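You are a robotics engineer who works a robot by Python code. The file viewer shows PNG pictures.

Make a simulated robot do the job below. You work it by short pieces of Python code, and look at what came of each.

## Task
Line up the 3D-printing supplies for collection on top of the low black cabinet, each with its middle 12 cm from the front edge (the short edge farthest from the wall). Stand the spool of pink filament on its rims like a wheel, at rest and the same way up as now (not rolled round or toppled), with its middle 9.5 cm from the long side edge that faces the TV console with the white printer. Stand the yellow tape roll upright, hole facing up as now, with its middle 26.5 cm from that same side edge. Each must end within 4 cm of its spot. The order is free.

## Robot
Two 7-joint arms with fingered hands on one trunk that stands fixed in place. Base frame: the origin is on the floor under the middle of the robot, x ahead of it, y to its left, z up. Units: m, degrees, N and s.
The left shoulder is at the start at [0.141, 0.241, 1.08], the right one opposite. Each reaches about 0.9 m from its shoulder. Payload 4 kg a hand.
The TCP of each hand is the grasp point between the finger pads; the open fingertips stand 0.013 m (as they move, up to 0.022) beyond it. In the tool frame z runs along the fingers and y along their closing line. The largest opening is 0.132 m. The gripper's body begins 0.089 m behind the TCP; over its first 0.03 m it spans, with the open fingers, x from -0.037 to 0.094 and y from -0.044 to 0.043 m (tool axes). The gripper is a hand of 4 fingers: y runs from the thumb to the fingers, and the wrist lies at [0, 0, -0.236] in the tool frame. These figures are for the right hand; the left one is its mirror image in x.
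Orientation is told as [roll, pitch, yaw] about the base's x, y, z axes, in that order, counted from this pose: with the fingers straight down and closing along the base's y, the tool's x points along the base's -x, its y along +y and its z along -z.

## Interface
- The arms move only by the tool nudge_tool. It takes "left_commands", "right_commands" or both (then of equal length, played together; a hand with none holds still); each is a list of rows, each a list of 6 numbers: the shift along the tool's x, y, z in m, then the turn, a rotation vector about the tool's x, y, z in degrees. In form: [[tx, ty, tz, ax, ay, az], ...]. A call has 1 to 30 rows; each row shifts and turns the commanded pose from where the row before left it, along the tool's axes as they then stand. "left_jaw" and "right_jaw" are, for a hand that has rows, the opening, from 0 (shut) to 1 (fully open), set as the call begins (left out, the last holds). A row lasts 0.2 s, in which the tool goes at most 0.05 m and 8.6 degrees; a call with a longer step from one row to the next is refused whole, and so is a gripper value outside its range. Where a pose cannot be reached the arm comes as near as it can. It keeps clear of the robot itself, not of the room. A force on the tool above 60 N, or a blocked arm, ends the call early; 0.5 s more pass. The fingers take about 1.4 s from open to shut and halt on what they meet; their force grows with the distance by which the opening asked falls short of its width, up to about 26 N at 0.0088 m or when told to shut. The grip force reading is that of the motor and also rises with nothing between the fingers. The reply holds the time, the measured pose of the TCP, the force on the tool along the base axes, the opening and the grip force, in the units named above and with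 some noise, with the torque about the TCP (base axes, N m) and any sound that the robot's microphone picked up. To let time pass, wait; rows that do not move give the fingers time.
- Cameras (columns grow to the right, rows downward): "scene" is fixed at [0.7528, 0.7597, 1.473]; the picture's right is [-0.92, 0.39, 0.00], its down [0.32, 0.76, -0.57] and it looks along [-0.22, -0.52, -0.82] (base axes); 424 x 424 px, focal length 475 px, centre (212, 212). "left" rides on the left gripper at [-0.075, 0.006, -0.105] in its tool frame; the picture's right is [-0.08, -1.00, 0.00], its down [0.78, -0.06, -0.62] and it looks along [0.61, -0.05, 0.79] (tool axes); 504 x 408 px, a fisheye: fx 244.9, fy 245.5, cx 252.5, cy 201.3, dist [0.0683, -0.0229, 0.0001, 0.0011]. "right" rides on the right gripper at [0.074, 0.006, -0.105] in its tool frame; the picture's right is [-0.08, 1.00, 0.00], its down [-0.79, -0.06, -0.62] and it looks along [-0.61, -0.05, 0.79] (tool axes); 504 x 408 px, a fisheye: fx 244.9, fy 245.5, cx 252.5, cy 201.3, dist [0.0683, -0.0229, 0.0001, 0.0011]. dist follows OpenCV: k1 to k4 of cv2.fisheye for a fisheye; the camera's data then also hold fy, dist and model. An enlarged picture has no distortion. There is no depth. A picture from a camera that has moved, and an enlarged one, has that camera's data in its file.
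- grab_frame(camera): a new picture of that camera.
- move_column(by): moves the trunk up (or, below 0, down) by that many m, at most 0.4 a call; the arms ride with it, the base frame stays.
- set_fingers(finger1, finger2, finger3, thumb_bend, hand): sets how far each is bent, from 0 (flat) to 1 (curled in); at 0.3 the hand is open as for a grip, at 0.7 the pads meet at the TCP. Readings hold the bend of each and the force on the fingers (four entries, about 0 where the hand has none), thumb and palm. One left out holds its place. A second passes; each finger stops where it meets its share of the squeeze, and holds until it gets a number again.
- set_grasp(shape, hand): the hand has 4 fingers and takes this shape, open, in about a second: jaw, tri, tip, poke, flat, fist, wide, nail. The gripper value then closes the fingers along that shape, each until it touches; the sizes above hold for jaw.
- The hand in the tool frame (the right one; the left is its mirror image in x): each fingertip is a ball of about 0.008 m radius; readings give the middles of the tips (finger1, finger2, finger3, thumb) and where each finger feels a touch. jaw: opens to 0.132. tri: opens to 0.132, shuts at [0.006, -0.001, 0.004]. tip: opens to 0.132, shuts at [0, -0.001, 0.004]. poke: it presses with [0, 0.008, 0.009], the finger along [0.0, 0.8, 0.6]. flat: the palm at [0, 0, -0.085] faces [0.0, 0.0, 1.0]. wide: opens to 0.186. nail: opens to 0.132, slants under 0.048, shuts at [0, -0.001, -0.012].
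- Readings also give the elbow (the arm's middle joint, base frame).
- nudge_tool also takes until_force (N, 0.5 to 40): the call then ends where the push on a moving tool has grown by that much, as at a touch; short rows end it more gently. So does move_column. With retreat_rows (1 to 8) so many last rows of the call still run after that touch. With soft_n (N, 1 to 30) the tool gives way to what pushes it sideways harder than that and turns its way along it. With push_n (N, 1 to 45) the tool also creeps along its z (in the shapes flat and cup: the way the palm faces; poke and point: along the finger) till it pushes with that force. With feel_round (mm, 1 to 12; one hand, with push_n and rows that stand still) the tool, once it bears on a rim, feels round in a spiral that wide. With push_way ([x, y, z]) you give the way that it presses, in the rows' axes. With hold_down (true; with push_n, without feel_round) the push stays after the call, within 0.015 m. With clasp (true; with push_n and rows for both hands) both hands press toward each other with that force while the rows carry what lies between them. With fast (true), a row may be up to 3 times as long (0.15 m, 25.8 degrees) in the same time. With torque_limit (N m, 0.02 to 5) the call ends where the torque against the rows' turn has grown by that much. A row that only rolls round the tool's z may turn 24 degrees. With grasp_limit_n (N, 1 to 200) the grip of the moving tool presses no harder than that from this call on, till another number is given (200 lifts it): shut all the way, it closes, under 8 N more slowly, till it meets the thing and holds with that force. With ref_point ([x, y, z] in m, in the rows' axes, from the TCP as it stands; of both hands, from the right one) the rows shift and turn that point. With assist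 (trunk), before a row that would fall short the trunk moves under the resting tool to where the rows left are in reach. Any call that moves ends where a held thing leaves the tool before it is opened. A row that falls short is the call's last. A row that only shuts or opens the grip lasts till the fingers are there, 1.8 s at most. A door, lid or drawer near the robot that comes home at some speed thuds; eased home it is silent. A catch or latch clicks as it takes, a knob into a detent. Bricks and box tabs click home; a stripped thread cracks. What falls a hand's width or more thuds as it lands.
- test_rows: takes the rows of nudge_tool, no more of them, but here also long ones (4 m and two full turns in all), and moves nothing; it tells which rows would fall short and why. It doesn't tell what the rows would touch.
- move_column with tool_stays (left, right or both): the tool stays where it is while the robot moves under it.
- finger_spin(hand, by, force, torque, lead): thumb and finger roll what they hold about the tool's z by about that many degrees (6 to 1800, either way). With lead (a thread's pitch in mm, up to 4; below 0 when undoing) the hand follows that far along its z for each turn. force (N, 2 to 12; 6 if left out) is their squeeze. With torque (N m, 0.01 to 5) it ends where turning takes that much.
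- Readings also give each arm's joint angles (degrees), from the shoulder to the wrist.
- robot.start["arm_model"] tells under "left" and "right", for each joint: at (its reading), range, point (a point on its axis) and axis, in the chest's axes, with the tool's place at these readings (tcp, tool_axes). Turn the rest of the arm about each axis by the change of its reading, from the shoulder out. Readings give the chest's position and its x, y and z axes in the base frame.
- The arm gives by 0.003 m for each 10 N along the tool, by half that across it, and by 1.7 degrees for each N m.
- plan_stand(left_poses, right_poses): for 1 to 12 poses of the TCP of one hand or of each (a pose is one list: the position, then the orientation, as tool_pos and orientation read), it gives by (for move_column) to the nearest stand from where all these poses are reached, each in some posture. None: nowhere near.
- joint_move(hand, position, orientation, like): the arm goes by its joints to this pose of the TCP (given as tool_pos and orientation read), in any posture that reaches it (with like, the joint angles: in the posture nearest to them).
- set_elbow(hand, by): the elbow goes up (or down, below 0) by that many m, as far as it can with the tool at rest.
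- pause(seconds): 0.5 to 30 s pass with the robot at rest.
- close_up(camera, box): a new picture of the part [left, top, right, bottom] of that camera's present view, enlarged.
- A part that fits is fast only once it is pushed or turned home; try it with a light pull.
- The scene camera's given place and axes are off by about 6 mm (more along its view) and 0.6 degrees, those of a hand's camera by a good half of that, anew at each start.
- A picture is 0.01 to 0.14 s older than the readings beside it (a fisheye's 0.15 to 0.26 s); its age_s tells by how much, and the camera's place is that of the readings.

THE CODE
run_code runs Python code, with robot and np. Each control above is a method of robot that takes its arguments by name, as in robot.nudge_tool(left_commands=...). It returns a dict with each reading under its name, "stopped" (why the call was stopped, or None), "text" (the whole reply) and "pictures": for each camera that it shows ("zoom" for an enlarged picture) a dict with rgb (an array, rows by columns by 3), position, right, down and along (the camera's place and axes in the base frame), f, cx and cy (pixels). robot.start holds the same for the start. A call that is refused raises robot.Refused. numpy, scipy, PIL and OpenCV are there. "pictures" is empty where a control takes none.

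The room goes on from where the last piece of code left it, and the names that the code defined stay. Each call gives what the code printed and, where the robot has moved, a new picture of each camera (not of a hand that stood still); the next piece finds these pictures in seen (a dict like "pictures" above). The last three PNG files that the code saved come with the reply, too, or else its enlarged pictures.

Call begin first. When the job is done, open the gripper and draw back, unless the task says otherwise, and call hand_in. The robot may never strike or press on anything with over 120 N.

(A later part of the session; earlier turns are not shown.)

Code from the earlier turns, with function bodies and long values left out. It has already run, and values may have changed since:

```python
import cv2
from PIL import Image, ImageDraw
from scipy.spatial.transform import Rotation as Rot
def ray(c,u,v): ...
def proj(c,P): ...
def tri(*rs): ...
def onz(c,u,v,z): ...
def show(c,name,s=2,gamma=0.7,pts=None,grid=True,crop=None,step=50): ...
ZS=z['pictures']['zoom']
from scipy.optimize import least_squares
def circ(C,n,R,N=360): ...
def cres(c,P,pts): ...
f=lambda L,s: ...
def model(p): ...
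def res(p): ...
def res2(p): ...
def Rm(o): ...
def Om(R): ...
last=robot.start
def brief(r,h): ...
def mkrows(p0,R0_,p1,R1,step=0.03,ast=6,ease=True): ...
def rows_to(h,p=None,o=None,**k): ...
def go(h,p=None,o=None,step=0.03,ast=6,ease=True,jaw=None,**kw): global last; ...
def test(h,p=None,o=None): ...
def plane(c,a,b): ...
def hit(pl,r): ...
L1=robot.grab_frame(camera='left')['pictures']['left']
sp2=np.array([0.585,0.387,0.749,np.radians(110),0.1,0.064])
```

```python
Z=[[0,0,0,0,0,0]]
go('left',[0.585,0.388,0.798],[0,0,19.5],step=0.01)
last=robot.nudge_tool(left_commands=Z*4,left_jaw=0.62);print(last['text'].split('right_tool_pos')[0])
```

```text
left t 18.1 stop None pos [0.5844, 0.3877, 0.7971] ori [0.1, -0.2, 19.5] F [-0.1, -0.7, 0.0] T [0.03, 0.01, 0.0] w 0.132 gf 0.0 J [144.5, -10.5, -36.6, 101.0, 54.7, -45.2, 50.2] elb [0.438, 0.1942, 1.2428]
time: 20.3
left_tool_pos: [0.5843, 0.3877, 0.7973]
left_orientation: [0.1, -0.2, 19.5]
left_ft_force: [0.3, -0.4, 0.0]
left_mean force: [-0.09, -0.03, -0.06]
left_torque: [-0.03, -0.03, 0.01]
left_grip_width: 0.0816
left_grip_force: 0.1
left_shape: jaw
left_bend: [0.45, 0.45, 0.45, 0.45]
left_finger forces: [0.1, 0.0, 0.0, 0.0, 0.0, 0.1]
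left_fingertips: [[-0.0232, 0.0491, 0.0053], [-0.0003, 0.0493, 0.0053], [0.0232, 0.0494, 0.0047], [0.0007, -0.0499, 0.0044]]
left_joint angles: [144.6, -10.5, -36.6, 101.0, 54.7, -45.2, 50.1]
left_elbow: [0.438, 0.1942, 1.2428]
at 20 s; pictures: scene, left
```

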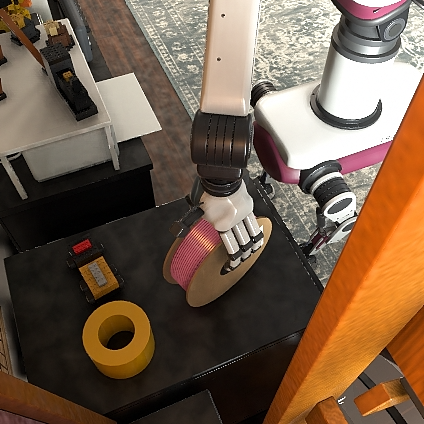

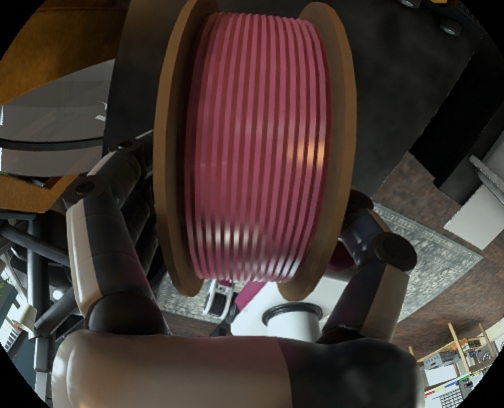

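```python
go('left',[0.585,0.388,0.791],[0,0,19.5],step=0.01)
last=robot.nudge_tool(left_commands=Z*3,left_jaw=0.52);brief(last,'left');print(last['left_finger forces'])
last=robot.nudge_tool(left_commands=Z*6,left_jaw=0.0);print(last['text'].split('right_tool_pos')[0])
```

```text
left t 20.9 stop None pos [0.5867, 0.3871, 0.7912] ori [-0.4, 0.3, 19.3] F [-0.3, 0.4, -0.8] T [0.01, 0.0, 0.01] w 0.0816 gf 0.0 J [143.9, -10.0, -36.3, 100.4, 54.8, -45.2, 50.2] elb [0.4429, 0.1993, 1.2399]
left t 22.4 stop None pos [0.5867, 0.3872, 0.7917] ori [-0.4, 0.3, 19.3] F [1.1, 0.2, 0.9] T [-0.01, 0.01, 0.03] w 0.0683 gf 0.1 J [143.9, -10.0, -36.2, 100.4, 54.8, -45.2, 50.1] elb [0.4458, 0.2015, 1.2423]
[0.1, 0.1, 0.1, 0.0, 0.1, 0.1]
time: 24.3
left_tool_pos: [0.5862, 0.3886, 0.7916]
left_orientation: [-0.3, 0.2, 19.4]
left_ft_force: [-1.4, 2.6, 0.5]
left_mean force: [-0.63, 1.98, 0.0]
left_torque: [0.02, 0.0, 0.0]
left_grip_width: 0.0577
left_grip_force: 26.0
left_shape: jaw
left_bend: [0.51, 0.51, 0.51, 0.54]
left_finger forces: [8.8, 8.8, 8.8, 0.0, 23.9, 0.1]
left_fingertips: [[-0.0224, 0.0386, 0.0051], [-0.0001, 0.039, 0.0051], [0.0228, 0.0384, 0.0047], [0.0, -0.0368, 0.0042]]
left_touch: [[-0.0233, 0.0323, 0.0048], [0.0002, 0.0327, 0.0046], [0.0233, 0.0325, 0.0052], [0.0002, -0.0313, 0.0038]]
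left_joint angles: [143.8, -10.0, -36.3, 100.4, 54.8, -45.1, 50.2]
left_elbow: [0.4419, 0.1972, 1.2401]
at 24 s; pictures: scene, left
```

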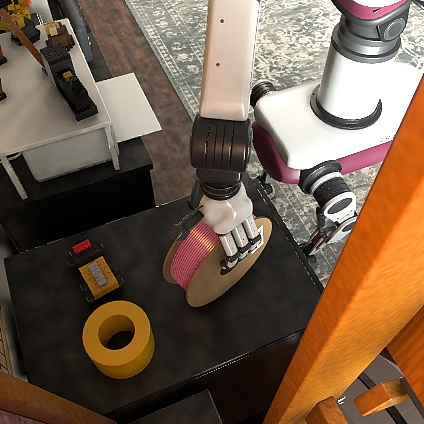

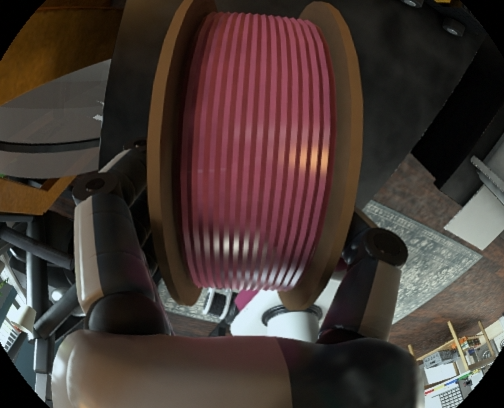

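```python
Lg=seen['left']
go('left',[0.586,0.388,0.82],[0,0,19.5],step=0.005)
last=robot.pause(seconds=1);print(last['text'].split('right_tool_pos')[0])
```

```text
left t 26.2 stop None pos [0.5864, 0.3862, 0.8186] ori [-0.5, 0.1, 19.3] F [0.3, -0.3, -11.3] T [-0.01, -0.02, 0.0] w 0.0577 gf 26.5 J [146.8, -11.2, -37.5, 101.1, 52.8, -47.8, 51.5] elb [0.4341, 0.1904, 1.2544]
time: 27.2
left_tool_pos: [0.586, 0.3865, 0.8178]
left_orientation: [-0.1, -0.1, 19.3]
left_ft_force: [-0.4, 0.0, -11.2]
left_mean force: [0.1, 0.15, -10.88]
left_torque: [-0.02, -0.04, 0.03]
left_grip_width: 0.0577
left_grip_force: 26.0
left_shape: jaw
left_bend: [0.51, 0.51, 0.51, 0.54]
left_finger forces: [8.6, 8.7, 8.6, 0.0, 25.8, 0.0]
left_fingertips: [[-0.0224, 0.0386, 0.0051], [-0.0001, 0.039, 0.0051], [0.0228, 0.0384, 0.0047], [0.0, -0.0368, 0.0042]]
left_touch: [[-0.0228, 0.033, 0.0047], [0.0001, 0.0329, 0.0046], [0.0231, 0.0331, 0.0053], [0.0005, -0.0307, 0.004]]
left_joint angles: [146.9, -11.5, -37.5, 101.4, 52.9, -47.4, 51.4]
left_elbow: [0.4319, 0.1921, 1.2548]
at 27 s; pictures: scene, left
```

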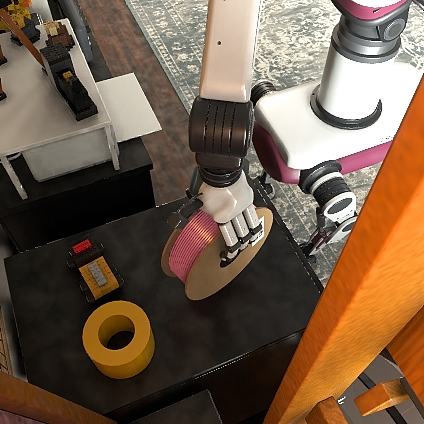

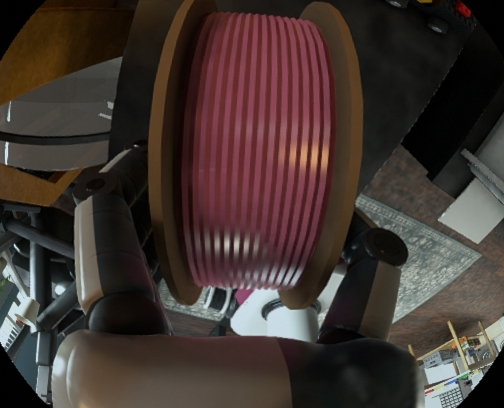

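```python
test('left',[0.537,0.279,0.818],[0,0,19.5])
go('left',[0.537,0.279,0.818],[0,0,19.5],step=0.012)
go('left',[0.537,0.279,0.800],[0,0,19.5],step=0.005)
last=robot.pause(seconds=0.6);brief(last,'left');print(last['left_mean force'])
```

```text
every row is in reach
left fingertips at the last pose, as now bent (base frame): [[0.545, 0.323, 0.814], [0.524, 0.315, 0.814], [0.502, 0.307, 0.814], [0.549, 0.243, 0.815]]
left t 30.8 stop None pos [0.5378, 0.2787, 0.8192] ori [0.2, 0.2, 19.9] F [-0.1, 0.8, -10.9] T [-0.03, -0.03, -0.01] w 0.0575 gf 26.3 J [156.9, -14.6, -17.5, 115.6, 44.5, -32.7, 66.7] elb [0.3843, 0.164, 1.3131]
left t 32.5 stop None pos [0.536, 0.2767, 0.8031] ori [-0.1, -0.1, 19.3] F [-0.3, -1.5, 0.1] T [0.0, 0.01, -0.02] w 0.0575 gf 25.6 J [155.0, -13.2, -16.2, 115.8, 45.4, -29.6, 65.2] elb [0.3953, 0.1692, 1.3022]
left t 33.1 stop None pos [0.536, 0.2767, 0.8028] ori [-0.1, -0.1, 19.3] F [0.2, -1.0, -1.1] T [0.04, 0.0, 0.01] w 0.0575 gf 26.2 J [155.0, -13.2, -16.2, 115.8, 45.4, -29.6, 65.2] elb [0.3953, 0.1692, 1.3022]
[0.69, -1.04, -0.03]
at 33 s; pictures: scene, left
```

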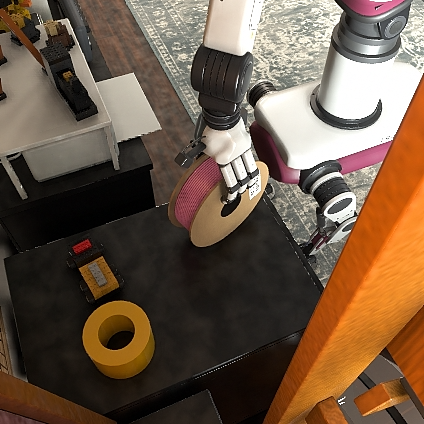

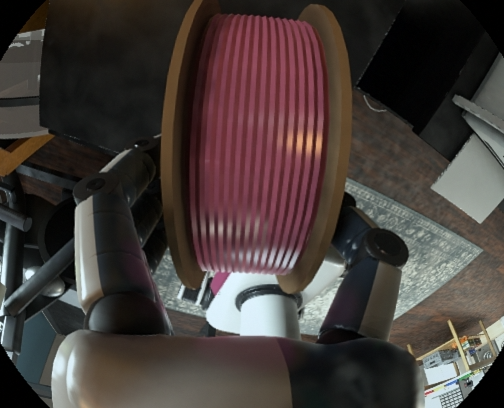

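```python
za=robot.close_up(camera='scene',box=[140,120,290,270])['pictures']['zoom']
last=robot.nudge_tool(left_commands=Z*3,left_jaw=0.43);brief(last,'left');print(last['left_finger forces'])
last=robot.nudge_tool(left_commands=Z*3,left_jaw=0.52);brief(last,'left');print(last['left_finger forces'])
La=robot.grab_frame(camera='left')['pictures']['left']
zb=robot.close_up(camera='scene',box=[140,120,290,270])['pictures']['zoom']
last=robot.pause(seconds=2);print(last['left_finger forces'])
zc=robot.close_up(camera='scene',box=[140,120,290,270])['pictures']['zoom']
Image.fromarray(np.hstack([za['rgb'],zb['rgb'],zc['rgb']])).save('a.png')
```

```text
left t 35.1 stop None pos [0.5358, 0.2762, 0.8029] ori [-0.2, -0.1, 19.3] F [0.9, -1.5, -0.5] T [0.05, -0.01, 0.0] w 0.0589 gf 8.9 J [155.1, -13.1, -16.1, 115.9, 45.5, -29.5, 65.2] elb [0.3944, 0.1716, 1.3021]
[3.6, 3.5, 3.6, 0.0, 11.8, 0.1]
left t 37.0 stop None pos [0.5363, 0.2762, 0.803] ori [-0.2, -0.1, 19.3] F [0.8, 0.1, -0.6] T [0.04, 0.02, -0.02] w 0.0684 gf 0.1 J [155.1, -13.1, -16.1, 115.8, 45.5, -29.6, 65.3] elb [0.3941, 0.1709, 1.3025]
[0.0, 0.0, 0.1, 0.1, 0.1, 0.0]
[0.1, 0.0, 0.0, 0.1, 0.0, 0.0]
at 39 s; pictures: scene, left, a.png
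```

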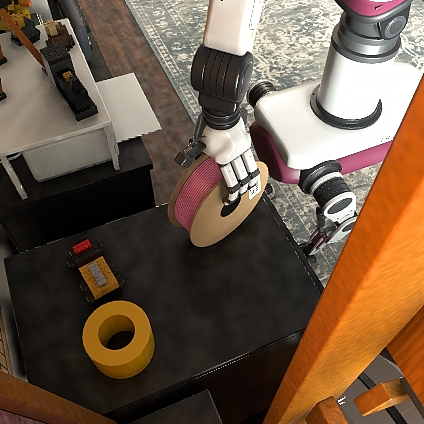

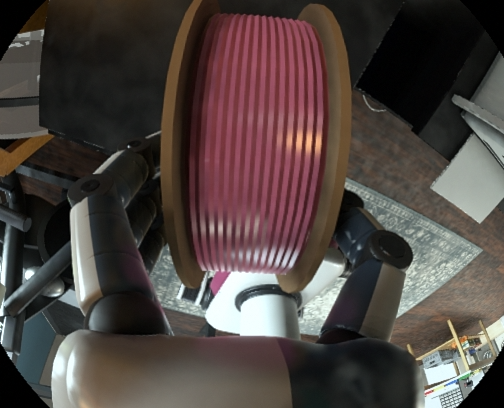

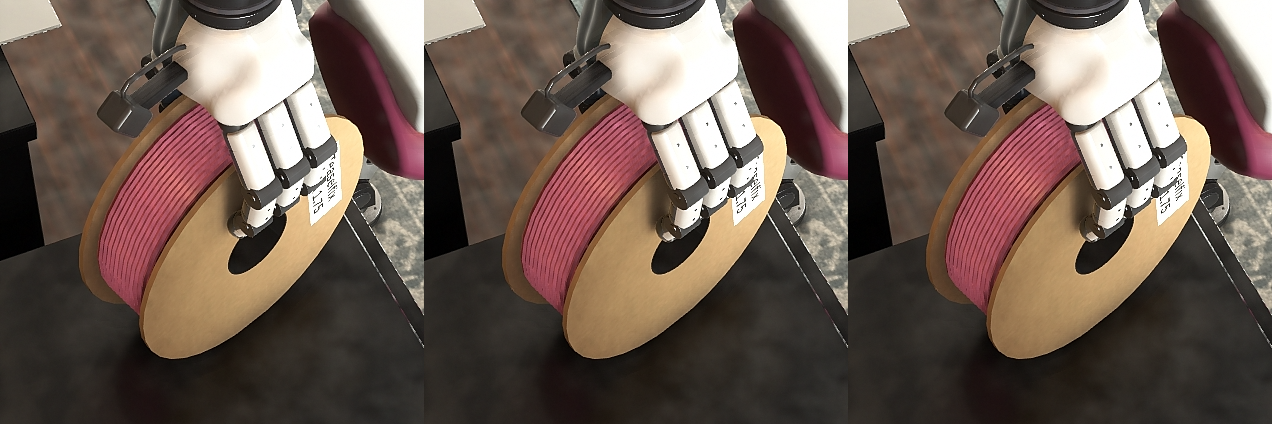

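```python
last=robot.nudge_tool(left_commands=Z*3,left_jaw=1.0)
go('left',[0.536,0.277,0.93],[0,0,19.5],step=0.015)
last=robot.pause(seconds=0.6)
L2=robot.grab_frame(camera='left')['pictures']['left']
ZS2=robot.close_up(camera='scene',box=[0,130,340,424])['pictures']['zoom']
sp3=np.array([0.535,0.277,0.749,np.radians(109.3),0.1,0.062])
show(L2,'a.png',2,pts=np.vstack([m[::6] for m in model(sp3)]))
show(ZS2,'b.png',2.3,pts=np.vstack([m[::6] for m in model(sp3)]))
for pit in [-15,-20,-25,-30,-35]:
  for yaw in [0,15,30]:
    print(pit,yaw,robot.plan_stand(left_poses=[[0.789,0.441,0.69,0,pit,yaw],[0.76,0.435,0.77,0,pit,yaw],[0.535,0.449,0.69,0,pit,yaw]])['text'])
```

```text
left t 44.6 stop None pos [0.5346, 0.2776, 0.9277] ori [-0.1, 0.0, 19.7] F [-0.4, 0.3, 0.8] T [-0.01, -0.01, -0.04] w 0.132 gf 0.1 J [170.4, 36.0, 22.6, 114.8, -51.3, -57.8, 148.4] elb [0.3047, 0.4343, 1.3149]
-15 0 by: -0.1
-15 15 by: -0.1
-15 30 by: -0.1
-20 0 by: -0.1
-20 15 by: -0.1
-20 30 by: -0.1
-25 0 by: -0.1
-25 15 by: -0.1
-25 30 by: -0.1
-30 0 by: -0.1
-30 15 by: -0.1
-30 30 by: -0.1
-35 0 by: -0.1
-35 15 by: -0.1
-35 30 by: -0.1
at 45 s; pictures: scene, left, a.png, b.png
```

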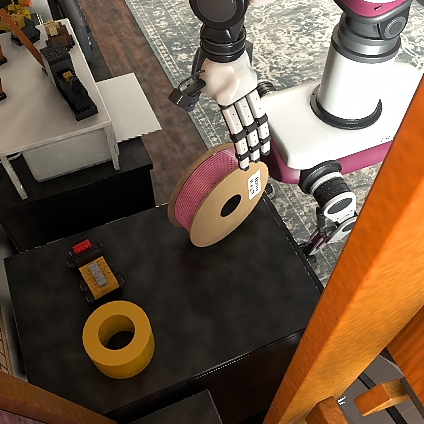

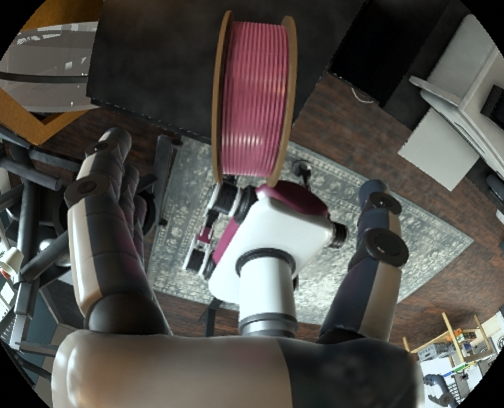

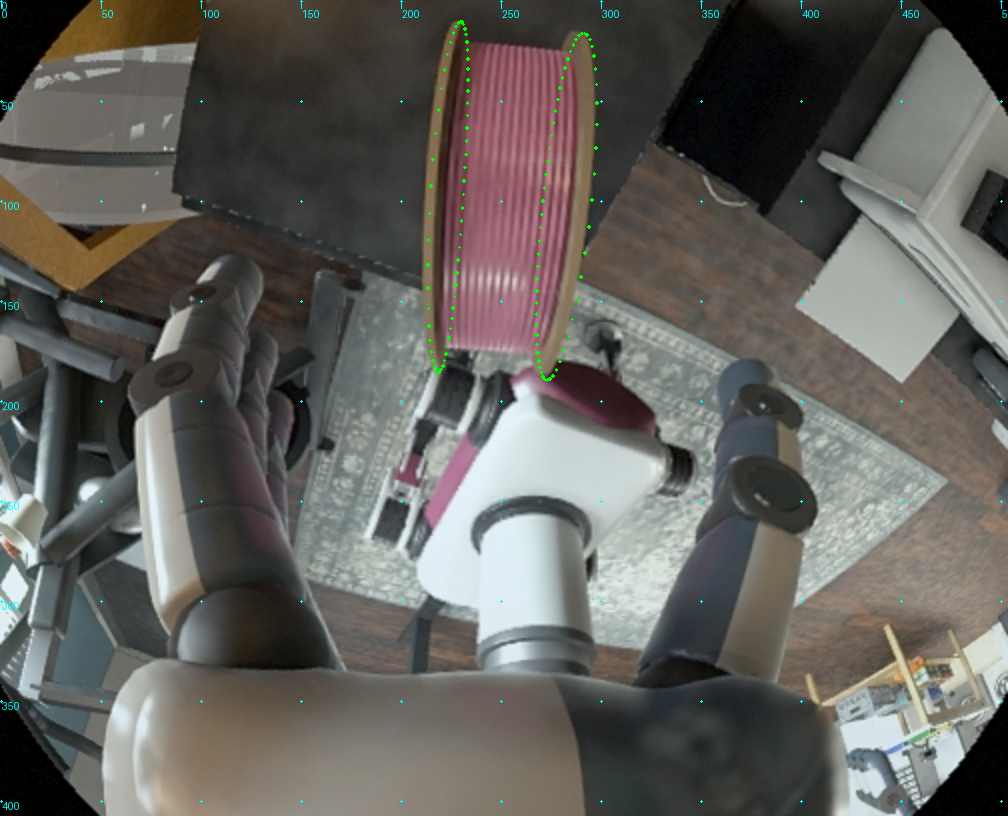

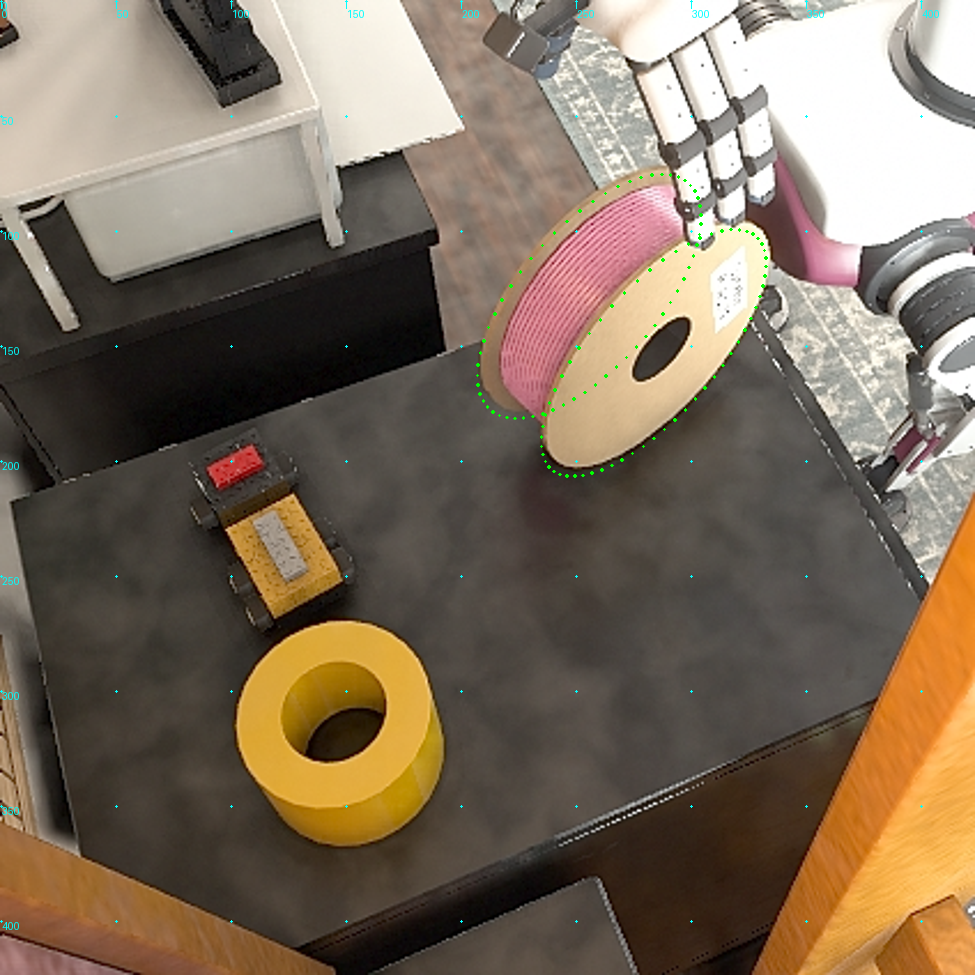

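```python
def lab(c,u,v,C,yaw=110):
    n=np.array([np.cos(np.radians(yaw)),np.sin(np.radians(yaw)),0]);a=np.array([n[1],-n[0],0])
    return hit((np.array(C)+n*0.031,n),ray(c,u,v)),a
for c,l,h,C in [(ZS,(737/2.3,447/2.3),(664/2.3,514/2.3),[0.585,0.387,0.749]),(ZS2,(730/2.3,290/2.3),(662/2.3,349/2.3),[0.535,0.277,0.749])]:
    P,a=lab(c,*l,C);Q,_=lab(c,*h,C);d=P-Q;print('label angle',np.degrees(np.arctan2(d[2],-d@a)))
go('left',[0.57,0.34,0.94],[0,-10,12],step=0.02)
if last['left_elbow'][1]<0.47: go('left',[0.62,0.40,0.94],[0,-20,5],step=0.02)
print(last['text'])
```

```text
label angle 6.46352673845949
label angle 6.46327050483738
left t 46.8 stop None pos [0.5704, 0.3422, 0.9398] ori [0.1, -10.2, 11.8] F [0.3, 1.1, -0.6] T [0.05, 0.02, -0.02] w 0.132 gf 0.0 J [169.0, 50.5, 27.2, 113.7, -70.6, -63.0, 143.5] elb [0.2711, 0.498, 1.2747]
time: 46.8
left_tool_pos: [0.5704, 0.3422, 0.9398]
left_orientation: [0.1, -10.2, 11.8]
left_ft_force: [0.3, 1.1, -0.6]
left_torque: [0.05, 0.02, -0.02]
left_grip_width: 0.132
left_grip_force: 0.0
left_shape: jaw
left_bend: [0.3, 0.3, 0.3, 0.3]
left_finger forces: [0.0, 0.0, 0.1, 0.0, 0.0, 0.0]
left_fingertips: [[-0.023, 0.0747, 0.0045], [-0.0001, 0.0741, 0.0058], [0.0234, 0.0739, 0.0049], [-0.0002, -0.0758, 0.004]]
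left_joint angles: [169.0, 50.5, 27.2, 113.7, -70.6, -63.0, 143.5]
left_elbow: [0.2711, 0.498, 1.2747]
right_tool_pos: [0.5004, -0.0319, 1.0205]
right_orientation: [-0.1, -10.0, 49.8]
right_ft_force: [0.6, 0.3, -0.9]
right_torque: [-0.02, 0.01, 0.02]
right_grip_width: 0.132
right_grip_force: 0.1
right_shape: jaw
right_bend: [0.3, 0.3, 0.3, 0.3]
right_finger forces: [0.0, 0.1, 0.0, 0.1, 0.0, 0.0]
right_fingertips: [[0.0227, 0.0743, 0.0055], [-0.0002, 0.0741, 0.005], [-0.0232, 0.0747, 0.0046], [0.0, -0.0747, 0.0045]]
right_joint angles: [149.7, 26.1, 74.4, 112.7, -60.6, -72.2, -60.0]
right_elbow: [0.3862, -0.365, 1.2918]
left joints allow a turn about the tool's z of: [320.0, -20.0]
trunk travel left (down, up): [-0.103, 0.248]
chest position: [0.1169, -0.0004, 1.0938]
chest axes: [[0.9423, 0.0, -0.3348], [0.0, 1.0, 0.0001], [0.3348, -0.0001, 0.9423]]
at 47 s; pictures: scene, left
```

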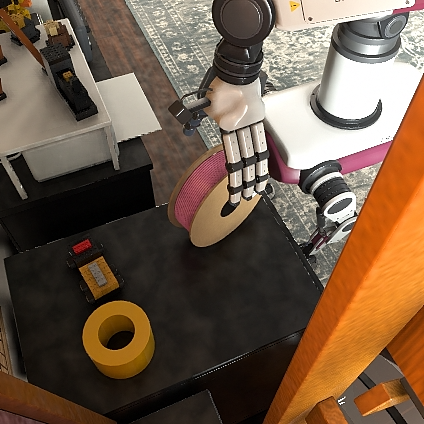

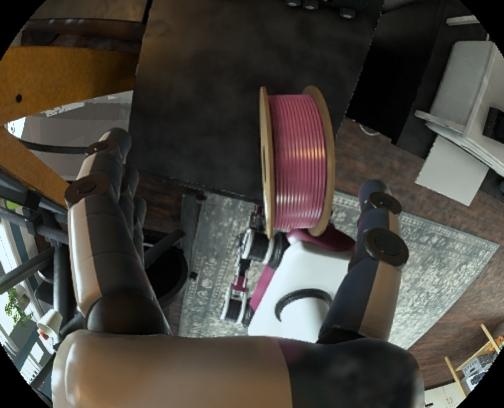

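```python
AM=robot.start['arm_model']['left']
def fk(q,cp,ca):
    Cm=np.array(ca).T
    R=np.eye(3);t=np.zeros(3);pts=[]
    for i in range(7):
        p=np.array(AM['point'][i]);a=np.array(AM['axis'][i]);a/=np.linalg.norm(a)
        pts.append(R@p+t)
        Ri=Rot.from_rotvec(a*np.radians(q[i]-AM['at'][i])).as_matrix()
        t=t+R@(p-Ri@p);R=R@Ri
    tcp=R@np.array(AM['tcp'])+t;Rt=R@np.array(AM['tool_axes']).T
    return np.array(cp)+Cm@tcp,Cm@Rt,[np.array(cp)+Cm@p for p in pts]
cp,ca=last['chest position'],last['chest axes']
p,R,pts=fk(last['left_joint angles'],cp,ca);print(p,Om(R),pts[3])
lo,hi=np.array(AM['range']).T
def ik(p,o,q3,q0,cp,ca):
    Rt=Rm(o)
    def r(x):
        P,R,_=fk(x,cp,ca);return np.r_[(P-p)*10,Rot.from_matrix(Rt.T@R).as_rotvec(),(x[2]-q3)*0.01]
    s=least_squares(r,np.clip(q0,lo+.1,hi-.1),bounds=(lo,hi));return s.x,np.abs(s.fun).max(),fk(s.x,cp,ca)[2][3]
for P,o in [([0.57,0.342,0.94],[0,-10,12]),([0.64,0.42,0.93],[0,-15,5]),([0.76,0.44,0.78],[0,-25,0]),([0.535,0.449,0.695],[0,-25,0])]:
    q=np.array(last['left_joint angles'])
    print(P)
    for q3 in [45,27,15,0,-15,-30,-45]:
        q,e,el=ik(np.array(P),o,q3,q,cp,ca);print('  ',q.round(0),round(e,3),el.round(3))
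```

```text
[0.5696 0.3414 0.9385] [  0.1946 -10.1289  11.7972] [0.2756 0.4967 1.2706]
[0.57, 0.342, 0.94]
   [158.  60.  45. 113. -78. -75. 147.] 0.0 [0.28  0.526 1.215]
   [169.  50.  27. 113. -70. -63. 143.] 0.0 [0.275 0.496 1.271]
   [170.  45.  23. 111. -64. -60. 140.] 0.078 [0.284 0.476 1.291]
   [170.  30.  11. 104. -44. -55. 125.] 0.144 [0.31  0.408 1.333]
   [170.  -9. -23. 111.  29. -39.  65.] 0.078 [0.329 0.201 1.37 ]
   [168. -16. -30. 113.  46. -42.  51.] 0.0 [0.335 0.161 1.356]
   [161. -23. -40. 113.  58. -52.  41.] 0.049 [0.356 0.125 1.326]
[0.64, 0.42, 0.93]
   [152.  61.  45.  97. -80. -69. 124.] 0.0 [0.285 0.532 1.195]
   [162.  54.  27.  97. -71. -59. 121.] 0.0 [0.287 0.509 1.242]
   [167.  46.  15.  97. -61. -51. 117.] 0.0 [0.292 0.48  1.279]
   [170.  32.   0.  97. -38. -39. 103.] 0.0 [0.308 0.42  1.325]
   [167.  15. -15.  97.  -0. -33.  74.] 0.0 [0.337 0.338 1.35 ]
   [161.  -0. -30.  97.  38. -39.  45.] 0.0 [0.371 0.256 1.339]
   [152. -12. -45.  97.  61. -51.  31.] 0.0 [0.402 0.192 1.301]
[0.76, 0.44, 0.78]
   [125.  49.  45.  72. -78. -39. 111.] 0.0 [0.376 0.484 1.131]
   [132.  41.  27.  72. -61. -30. 105.] 0.0 [0.392 0.457 1.165]
   [135.  35.  15.  72. -41. -24.  94.] 0.0 [0.406 0.431 1.185]
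   [137.  25.   0.  72.  -3. -20.  68.] 0.0 [0.426 0.387 1.203]
   [135.  15. -15.  72.  40. -23.  38.] 0.0 [0.446 0.335 1.205]
   [131.   5. -30.  72.  68. -33.  23.] 0.0 [0.462 0.284 1.189]
   [125.  -4. -45.  72.  86. -44.  19.] 0.0 [0.473 0.241 1.158]
[0.535, 0.449, 0.695]
   [ 121.   84.   45.  115. -127.  -41.  140.] 0.0 [0.199 0.579 1.078]
   [ 136.   81.   27.  115. -127.  -37.  143.] 0.0 [0.21  0.577 1.095]
   [ 145.   76.   15.  115. -129.  -33.  149.] 0.0 [0.227 0.572 1.116]
   [ 150.   62.    0.  115. -141.  -22.  172.] 0.0 [0.278 0.544 1.169]
   [ 151.   57.   -5.  113. -137.  -14.  172.] 0.103 [0.295 0.529 1.189]
   [ 150.   46.  -10.  110. -129.   -3.  172.] 0.202 [0.334 0.493 1.214]
   [121.  -6. -45. 115. -53.  57. 144.] 0.0 [0.477 0.227 1.134]
at 47 s; pictures: none, as the robot has not moved
```

```python
go('left',[0.65,0.40,0.935],[0,-15,8],step=0.02)
last=robot.set_elbow(hand='left',by=0.12);brief(last,'left');print(last['text'][:200])
```

```text
left t 48.7 stop None pos [0.6491, 0.3975, 0.9335] ori [-0.1, -14.8, 8.2] F [0.4, -0.5, -0.1] T [0.03, 0.0, 0.03] w 0.132 gf 0.0 J [155.5, 55.1, 38.7, 97.2, -76.2, -65.2, 129.2] elb [0.3043, 0.5121, 1.2222]
left t 50.4 stop None pos [0.6478, 0.3987, 0.9341] ori [-0.1, -14.9, 8.2] F [0.3, 0.3, -0.7] T [-0.01, 0.01, -0.01] w 0.132 gf 0.1 J [168.6, 25.5, -1.0, 97.4, -31.7, -37.4, 104.3] elb [0.3196, 0.3887, 1.3376]
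time: 50.4
left_tool_pos: [0.6478, 0.3987, 0.9341]
left_orientation: [-0.1, -14.9, 8.2]
left_ft_force: [0.3, 0.3, -0.7]
left_torque: [-0.01, 0.01, -0.01]
left_grip_width: 0.132
left_grip_force: 0.1
le
at 50 s; pictures: scene, left
```

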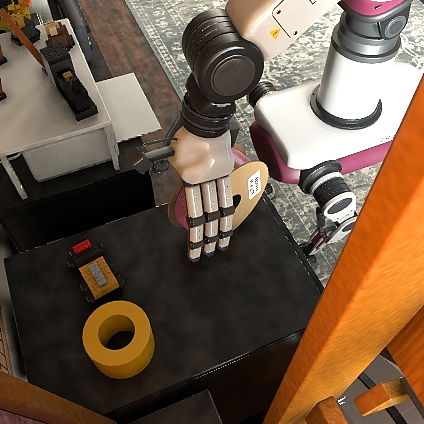

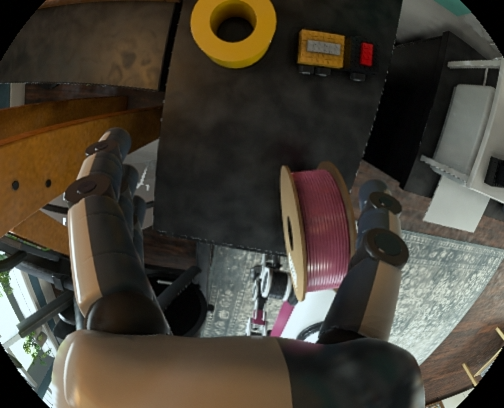

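```python
last=robot.set_elbow(hand='left',by=0.03);brief(last,'left')
go('left',[0.71,0.43,0.92],[0,-20,3],step=0.02)
last=robot.move_column(by=-0.09);brief(last,'left');brief(last,'right');print(last['chest position'],last['chest axes'],last['trunk travel left (down, up)'])
last=robot.pause(seconds=0.5)
L3=robot.grab_frame(camera='left')['pictures']['left']
tm=lambda x,y:np.vstack([circ([x,y,0.722],[0,0,1],0.056,60),circ([x,y,0.722],[0,0,1],0.03,40),circ([x,y,0.649],[0,0,1],0.056,60)])
show(L3,'a.png',2,pts=tm(0.789,0.441))
for pit in [-10,-15,-20,-25]:
    print(pit);test('left',[0.789,0.441,0.695],[0,pit,0])
```

```text
left t 51.3 stop None pos [0.648, 0.3984, 0.9342] ori [-0.1, -14.9, 8.2] F [0.2, -0.6, 0.1] T [-0.02, -0.02, -0.03] w 0.132 gf 0.2 J [169.3, 21.7, -4.6, 97.7, -23.6, -35.7, 98.2] elb [0.3277, 0.3704, 1.3409]
left t 52.9 stop None pos [0.7104, 0.4319, 0.9195] ori [0.1, -19.8, 3.0] F [-0.5, 0.4, 0.4] T [0.01, -0.03, 0.01] w 0.132 gf 0.1 J [160.2, 26.8, -0.5, 84.4, -24.4, -35.3, 89.2] elb [0.3596, 0.3952, 1.2971]
left t 54.7 stop None pos [0.7103, 0.4303, 0.7248] ori [0.6, -8.7, 2.7] F [0.7, -0.7, -0.4] T [-0.01, 0.02, -0.03] w 0.132 gf 0.0 J [169.1, 21.5, -8.7, 90.2, -10.4, -31.1, 79.0] elb [0.4551, 0.3704, 1.1848]
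right t 54.7 stop None pos [0.4994, -0.0287, 0.9305] ori [0.0, -10.2, 49.6] F [0.7, -0.1, -0.7] T [0.01, 0.03, -0.01] w 0.132 gf 0.1 J [169.7, 27.8, 79.2, 122.9, -58.8, -71.6, -50.1] elb [0.4375, -0.3727, 1.204]
[0.185, -0.0002, 1.0027] [[0.8016, 0.0, -0.5979], [0.0, 1.0, 0.0], [0.5979, 0.0, 0.8016]] [-0.013, 0.338]
-10
every row is in reach
left fingertips at the last pose, as now bent (base frame): [[0.812, 0.514, 0.694], [0.789, 0.515, 0.689], [0.767, 0.515, 0.686], [0.789, 0.365, 0.692]]
-15
every row is in reach
left fingertips at the last pose, as now bent (base frame): [[0.812, 0.514, 0.696], [0.79, 0.515, 0.69], [0.768, 0.515, 0.684], [0.789, 0.365, 0.692]]
-20
every row is in reach
left fingertips at the last pose, as now bent (base frame): [[0.812, 0.514, 0.698], [0.79, 0.514, 0.69], [0.769, 0.515, 0.682], [0.79, 0.365, 0.692]]
-25
every row is in reach
left fingertips at the last pose, as now bent (base frame): [[0.811, 0.514, 0.7], [0.791, 0.514, 0.69], [0.77, 0.514, 0.68], [0.79, 0.364, 0.692]]
at 55 s; pictures: scene, right, left, a.png
```

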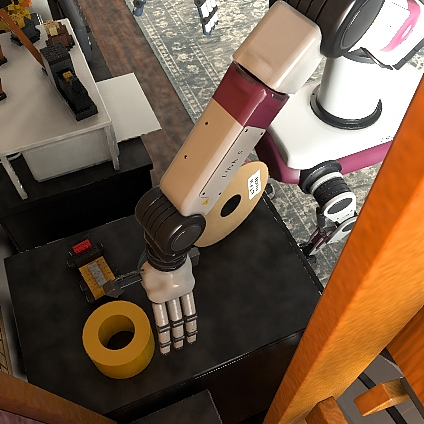

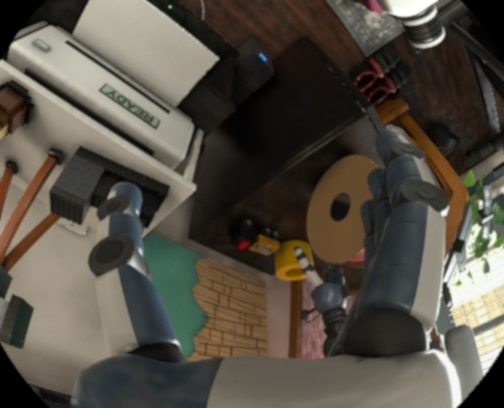

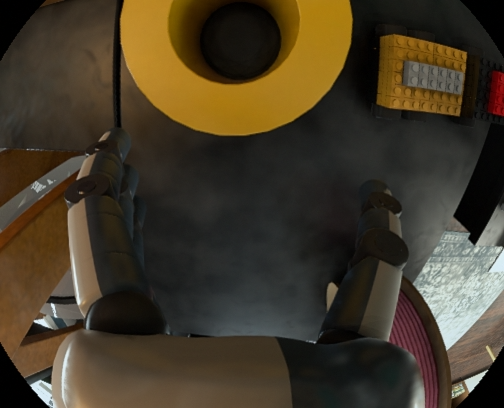

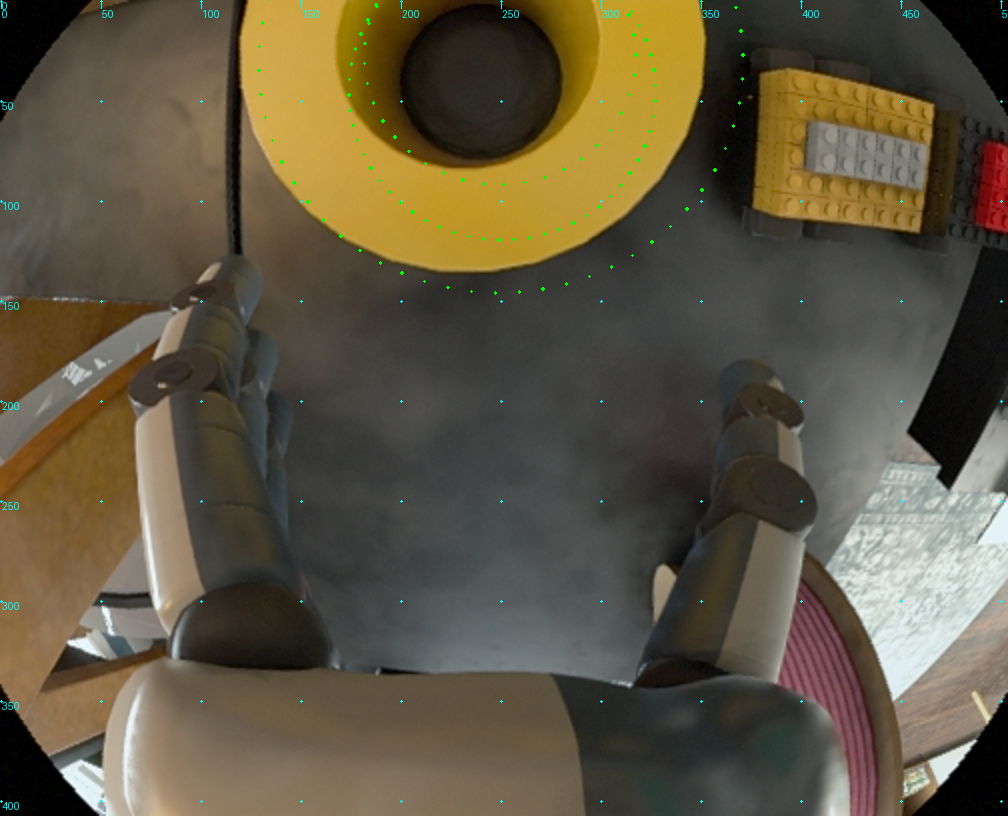

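```python
go('left',[0.71,0.435,0.775],[0,-10,0],step=0.015)
go('left',[0.765,0.443,0.775],[0,-10,0],step=0.015)
last=robot.pause(seconds=0.6)
L4=robot.grab_frame(camera='left')['pictures']['left']
def ymask(c):
    hsv=cv2.cvtColor(c['rgb'],cv2.COLOR_RGB2HSV)
    m=((hsv[...,0]>15)&(hsv[...,0]<35)&(hsv[...,1]>150)&(hsv[...,2]>40)).astype(np.uint8)
    return m
t3=f([(241,60),(262,145),(330,222),(400,260),(470,272),(545,258),(620,215),(680,140),(706,45)],2)
h3=f([(337,45),(360,110),(410,152),(470,168),(530,150),(580,100),(601,30)],2)
b3=f([(401,80),(480,158),(562,80),(483,4)],2)
def res3(p):
    return np.array(cres(L3,circ([p[0],p[1],p[2]],[0,0,1],p[3]),t3)+cres(L3,circ([p[0],p[1],p[2]],[0,0,1],p[4]),h3)+cres(L3,circ([p[0],p[1],0.649],[0,0,1],p[4]),b3))
r=least_squares(res3,[0.79,0.445,0.722,0.055,0.03]);print(r.x,np.abs(r.fun).max())
show(L4,'a.png',2,pts=tm(*r.x[:2]))
```

```text
left t 56.9 stop None pos [0.7089, 0.4326, 0.7759] ori [0.2, -9.8, 0.2] F [0.2, -0.2, 0.1] T [-0.01, -0.04, 0.02] w 0.132 gf 0.0 J [170.8, 3.5, -29.1, 91.8, 35.1, -40.3, 42.2] elb [0.4725, 0.2786, 1.2015]
left t 58.4 stop None pos [0.7644, 0.4446, 0.7727] ori [-0.5, -9.9, -0.1] F [0.2, 0.5, 0.2] T [0.02, -0.03, 0.03] w 0.132 gf 0.0 J [162.8, 5.6, -29.6, 75.2, 33.8, -48.4, 47.3] elb [0.4957, 0.2875, 1.1654]
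[0.7914 0.4484 0.7221 0.0534 0.0289] 1.441456414455764
at 59 s; pictures: scene, left, a.png
```

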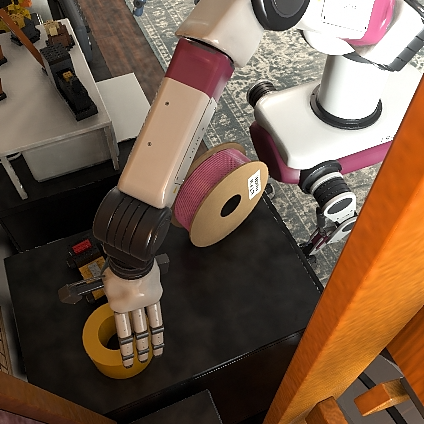

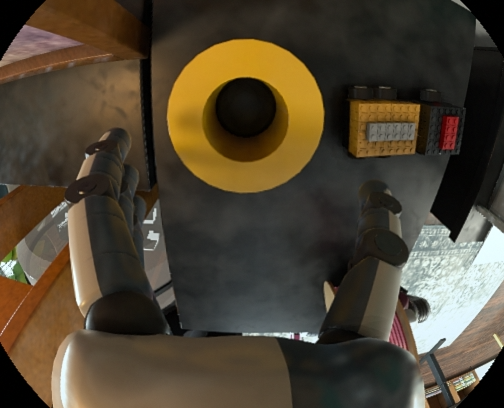

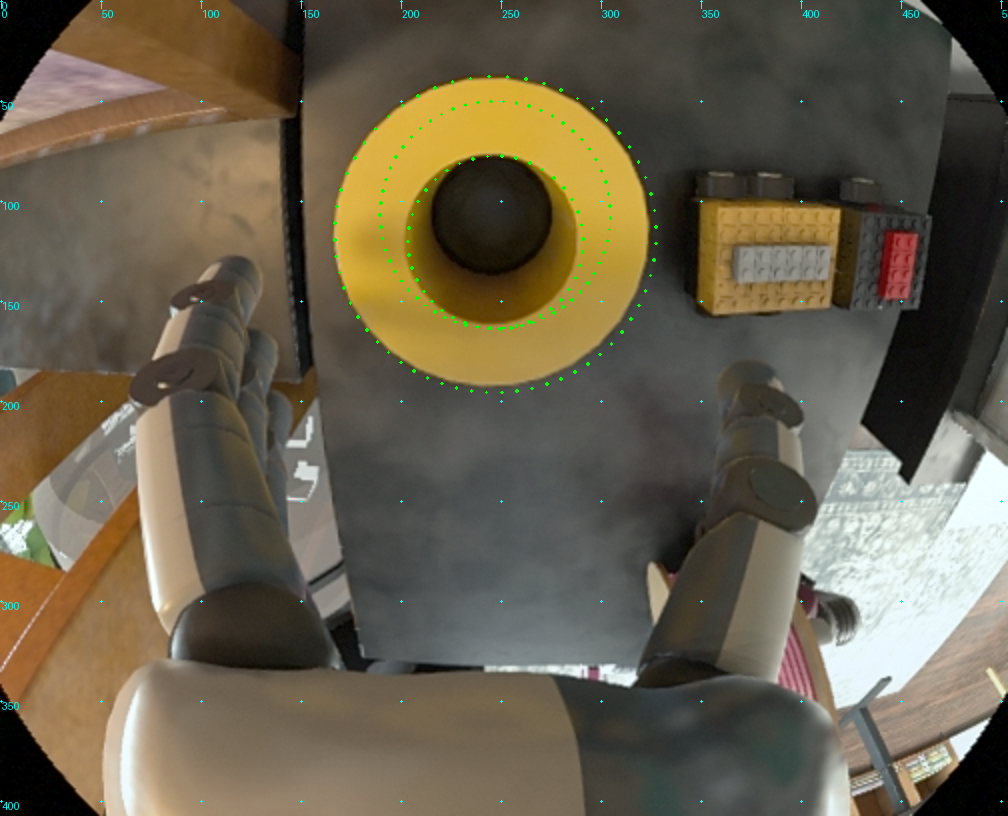

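```python
print('car',tri(ray(L3,388.5,34),ray(L4,358.5,102.5)),tri(ray(L3,388.5,108),ray(L4,358,157.5)))
print('car wheel',onz(L4,348,90,0.665),'frame foot',onz(L4,148,57,0.65),onz(L4,100,55,0.65))
print('edges',onz(L4,180,328,0.649),onz(L4,152,50,0.649),onz(L4,470,50,0.649),onz(L4,430,212,0.649),onz(L4,300,332,0.649))
go('left',[0.792,0.449,0.755],[0,-10,0],step=0.012)
last=robot.pause(seconds=0.5)
L5=robot.grab_frame(camera='left')['pictures']['left']
show(L5,'a.png',2,pts=tm(0.792,0.449))
```

```text
car (array([0.8121, 0.3536, 0.6802]), [0.0011726001102520208, 0.0011726001102519703]) (array([0.7636, 0.346 , 0.6869]), [0.0008152536389420404, 0.0008152536389421037])
car wheel [0.8212 0.3578 0.665 ] frame foot [0.8406 0.5459 0.65  ] [0.8474 0.5992 0.65  ]
edges [0.4322 0.546  0.649 ] [0.8472 0.5423 0.649 ] [0.9067 0.1967 0.649 ] [0.6899 0.1909 0.649 ] [0.4322 0.3323 0.649 ]
left t 60.5 stop None pos [0.7933, 0.4496, 0.7575] ori [0.0, -10.1, -0.4] F [0.4, -0.4, 0.2] T [0.03, 0.02, 0.0] w 0.132 gf 0.0 J [156.8, 6.9, -29.4, 65.8, 33.7, -50.8, 50.0] elb [0.5092, 0.2955, 1.1312]
at 61 s; pictures: scene, left, a.png
```

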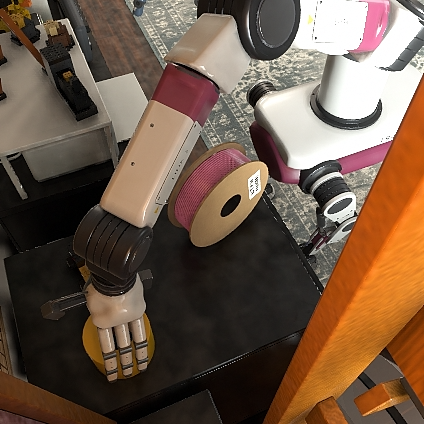

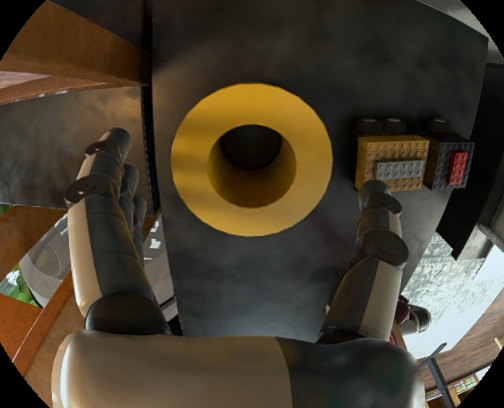

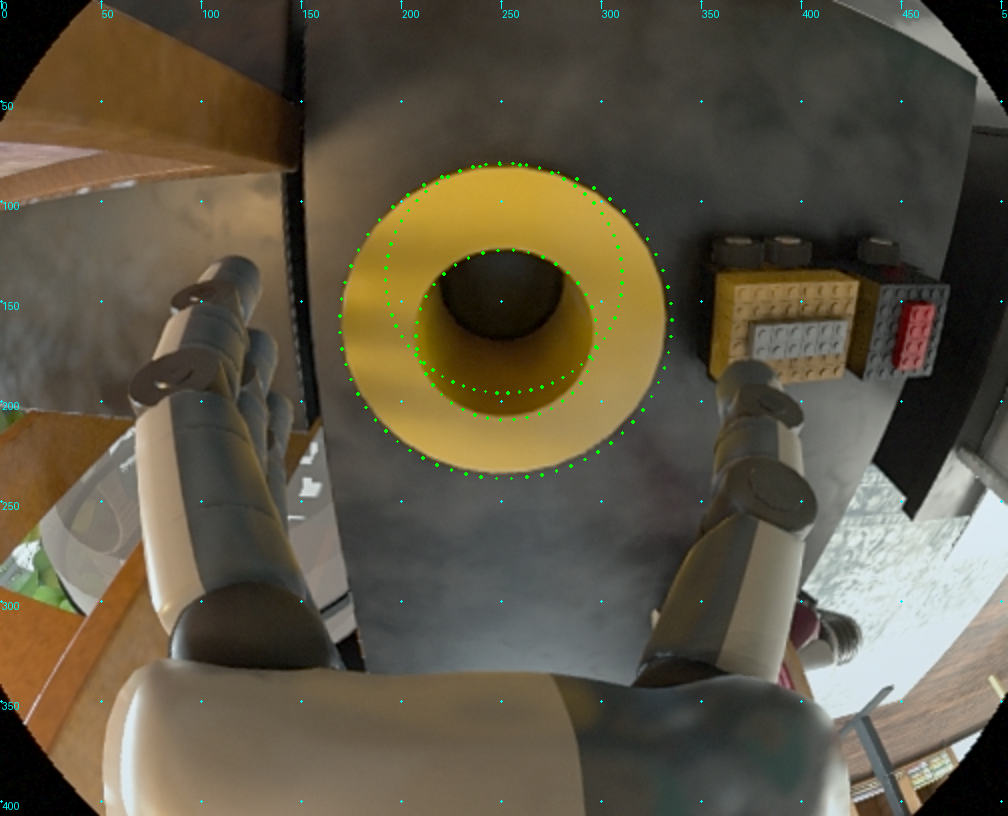

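```python
go('left',[0.792,0.449,0.698],[0,-10,0],step=0.008,until_force=3)
print(last['left_finger forces'])
```

```text
left t 64.0 stop None pos [0.7944, 0.4505, 0.6988] ori [0.1, -10.1, 0.3] F [-0.6, -0.3, 0.4] T [0.01, -0.01, 0.04] w 0.132 gf 0.2 J [151.0, 8.2, -26.8, 65.1, 35.0, -45.4, 49.4] elb [0.5242, 0.3074, 1.0963]
[0.0, 0.1, 0.0, 0.0, 0.2, 0.0]
at 64 s; pictures: scene, left
```

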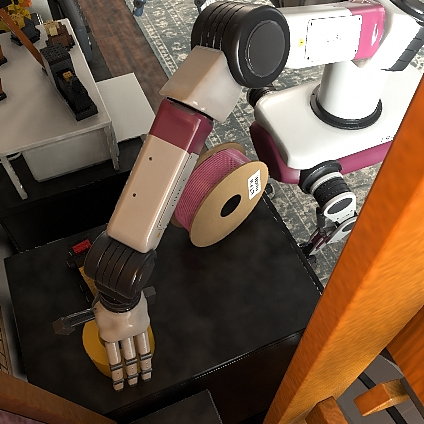

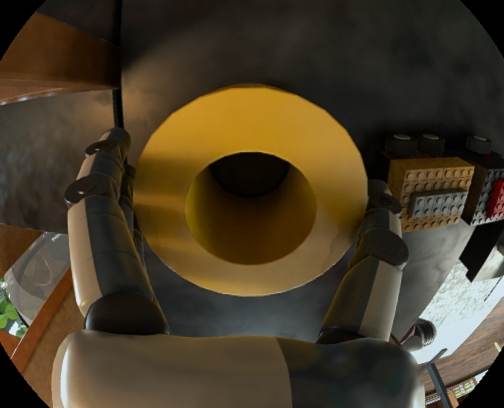

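```python
go('left',[0.7925,0.449,0.696],[0,-10,0],step=0.008)
last=robot.nudge_tool(left_commands=Z*3,left_jaw=0.87)
last=robot.nudge_tool(left_commands=Z*6,left_jaw=0.0);print(last['text'].split('right_tool_pos')[0])
```

```text
left t 64.6 stop None pos [0.7905, 0.4471, 0.6954] ori [0.1, -10.1, 0.3] F [-0.2, 0.2, -0.2] T [-0.01, 0.0, -0.02] w 0.132 gf 0.2 J [151.2, 8.1, -26.6, 66.2, 35.2, -44.5, 49.0] elb [0.5199, 0.3017, 1.0996]
time: 68.1
left_tool_pos: [0.7906, 0.4469, 0.6955]
left_orientation: [0.1, -10.1, 0.3]
left_ft_force: [0.1, -1.1, 0.5]
left_mean force: [-0.09, -0.28, -0.19]
left_torque: [0.05, -0.01, 0.01]
left_grip_width: 0.1046
left_grip_force: 25.7
left_shape: jaw
left_bend: [0.39, 0.37, 0.4, 0.39]
left_finger forces: [8.7, 10.1, 6.2, 0.0, 25.3, 0.1]
left_fingertips: [[-0.0228, 0.0576, 0.0064], [0.0007, 0.0618, 0.0055], [0.0234, 0.0575, 0.0063], [-0.0008, -0.0587, 0.0053]]
left_touch: [[-0.0221, 0.0524, 0.0056], [-0.001, 0.0562, 0.0064], [0.0201, 0.0524, 0.0073], [-0.0007, -0.054, 0.0047]]
left_joint angles: [151.2, 8.0, -26.6, 66.1, 35.2, -44.6, 49.1]
left_elbow: [0.5257, 0.299, 1.0984]
at 68 s; pictures: scene, left
```

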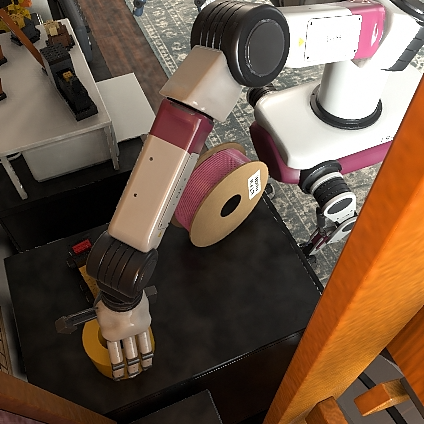

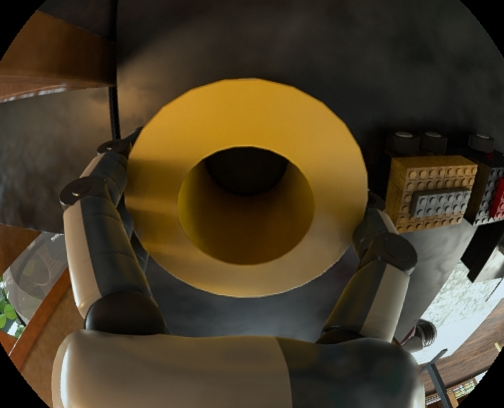

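```python
go('left',[0.789,0.449,0.727],[0,-10,0],step=0.007)
last=robot.pause(seconds=0.6);print(last['left_mean force'],last['left_finger forces'])
test('left',[0.66,0.455,0.727],[0,-10,0])
test('left',[0.537,0.453,0.727],[0,-10,0])
print(last['chest position'])
```

```text
left t 69.8 stop None pos [0.7899, 0.4493, 0.7269] ori [0.0, -9.8, -0.1] F [0.7, 0.5, -2.1] T [0.0, 0.02, -0.02] w 0.1046 gf 26.2 J [153.4, 6.8, -29.2, 66.4, 36.1, -48.1, 48.6] elb [0.5194, 0.2974, 1.1154]
[0.32, 0.28, -2.25] [8.7, 10.2, 6.2, 0.0, 25.3, 0.0]
every row is in reach
left fingertips at the last pose, as now bent (base frame): [[0.683, 0.514, 0.725], [0.661, 0.517, 0.722], [0.638, 0.513, 0.717], [0.66, 0.397, 0.722]]
every row is in reach
left fingertips at the last pose, as now bent (base frame): [[0.56, 0.513, 0.725], [0.538, 0.516, 0.722], [0.515, 0.511, 0.717], [0.537, 0.395, 0.722]]
[0.1866, 0.0007, 1.0011]
at 70 s; pictures: scene, left
```

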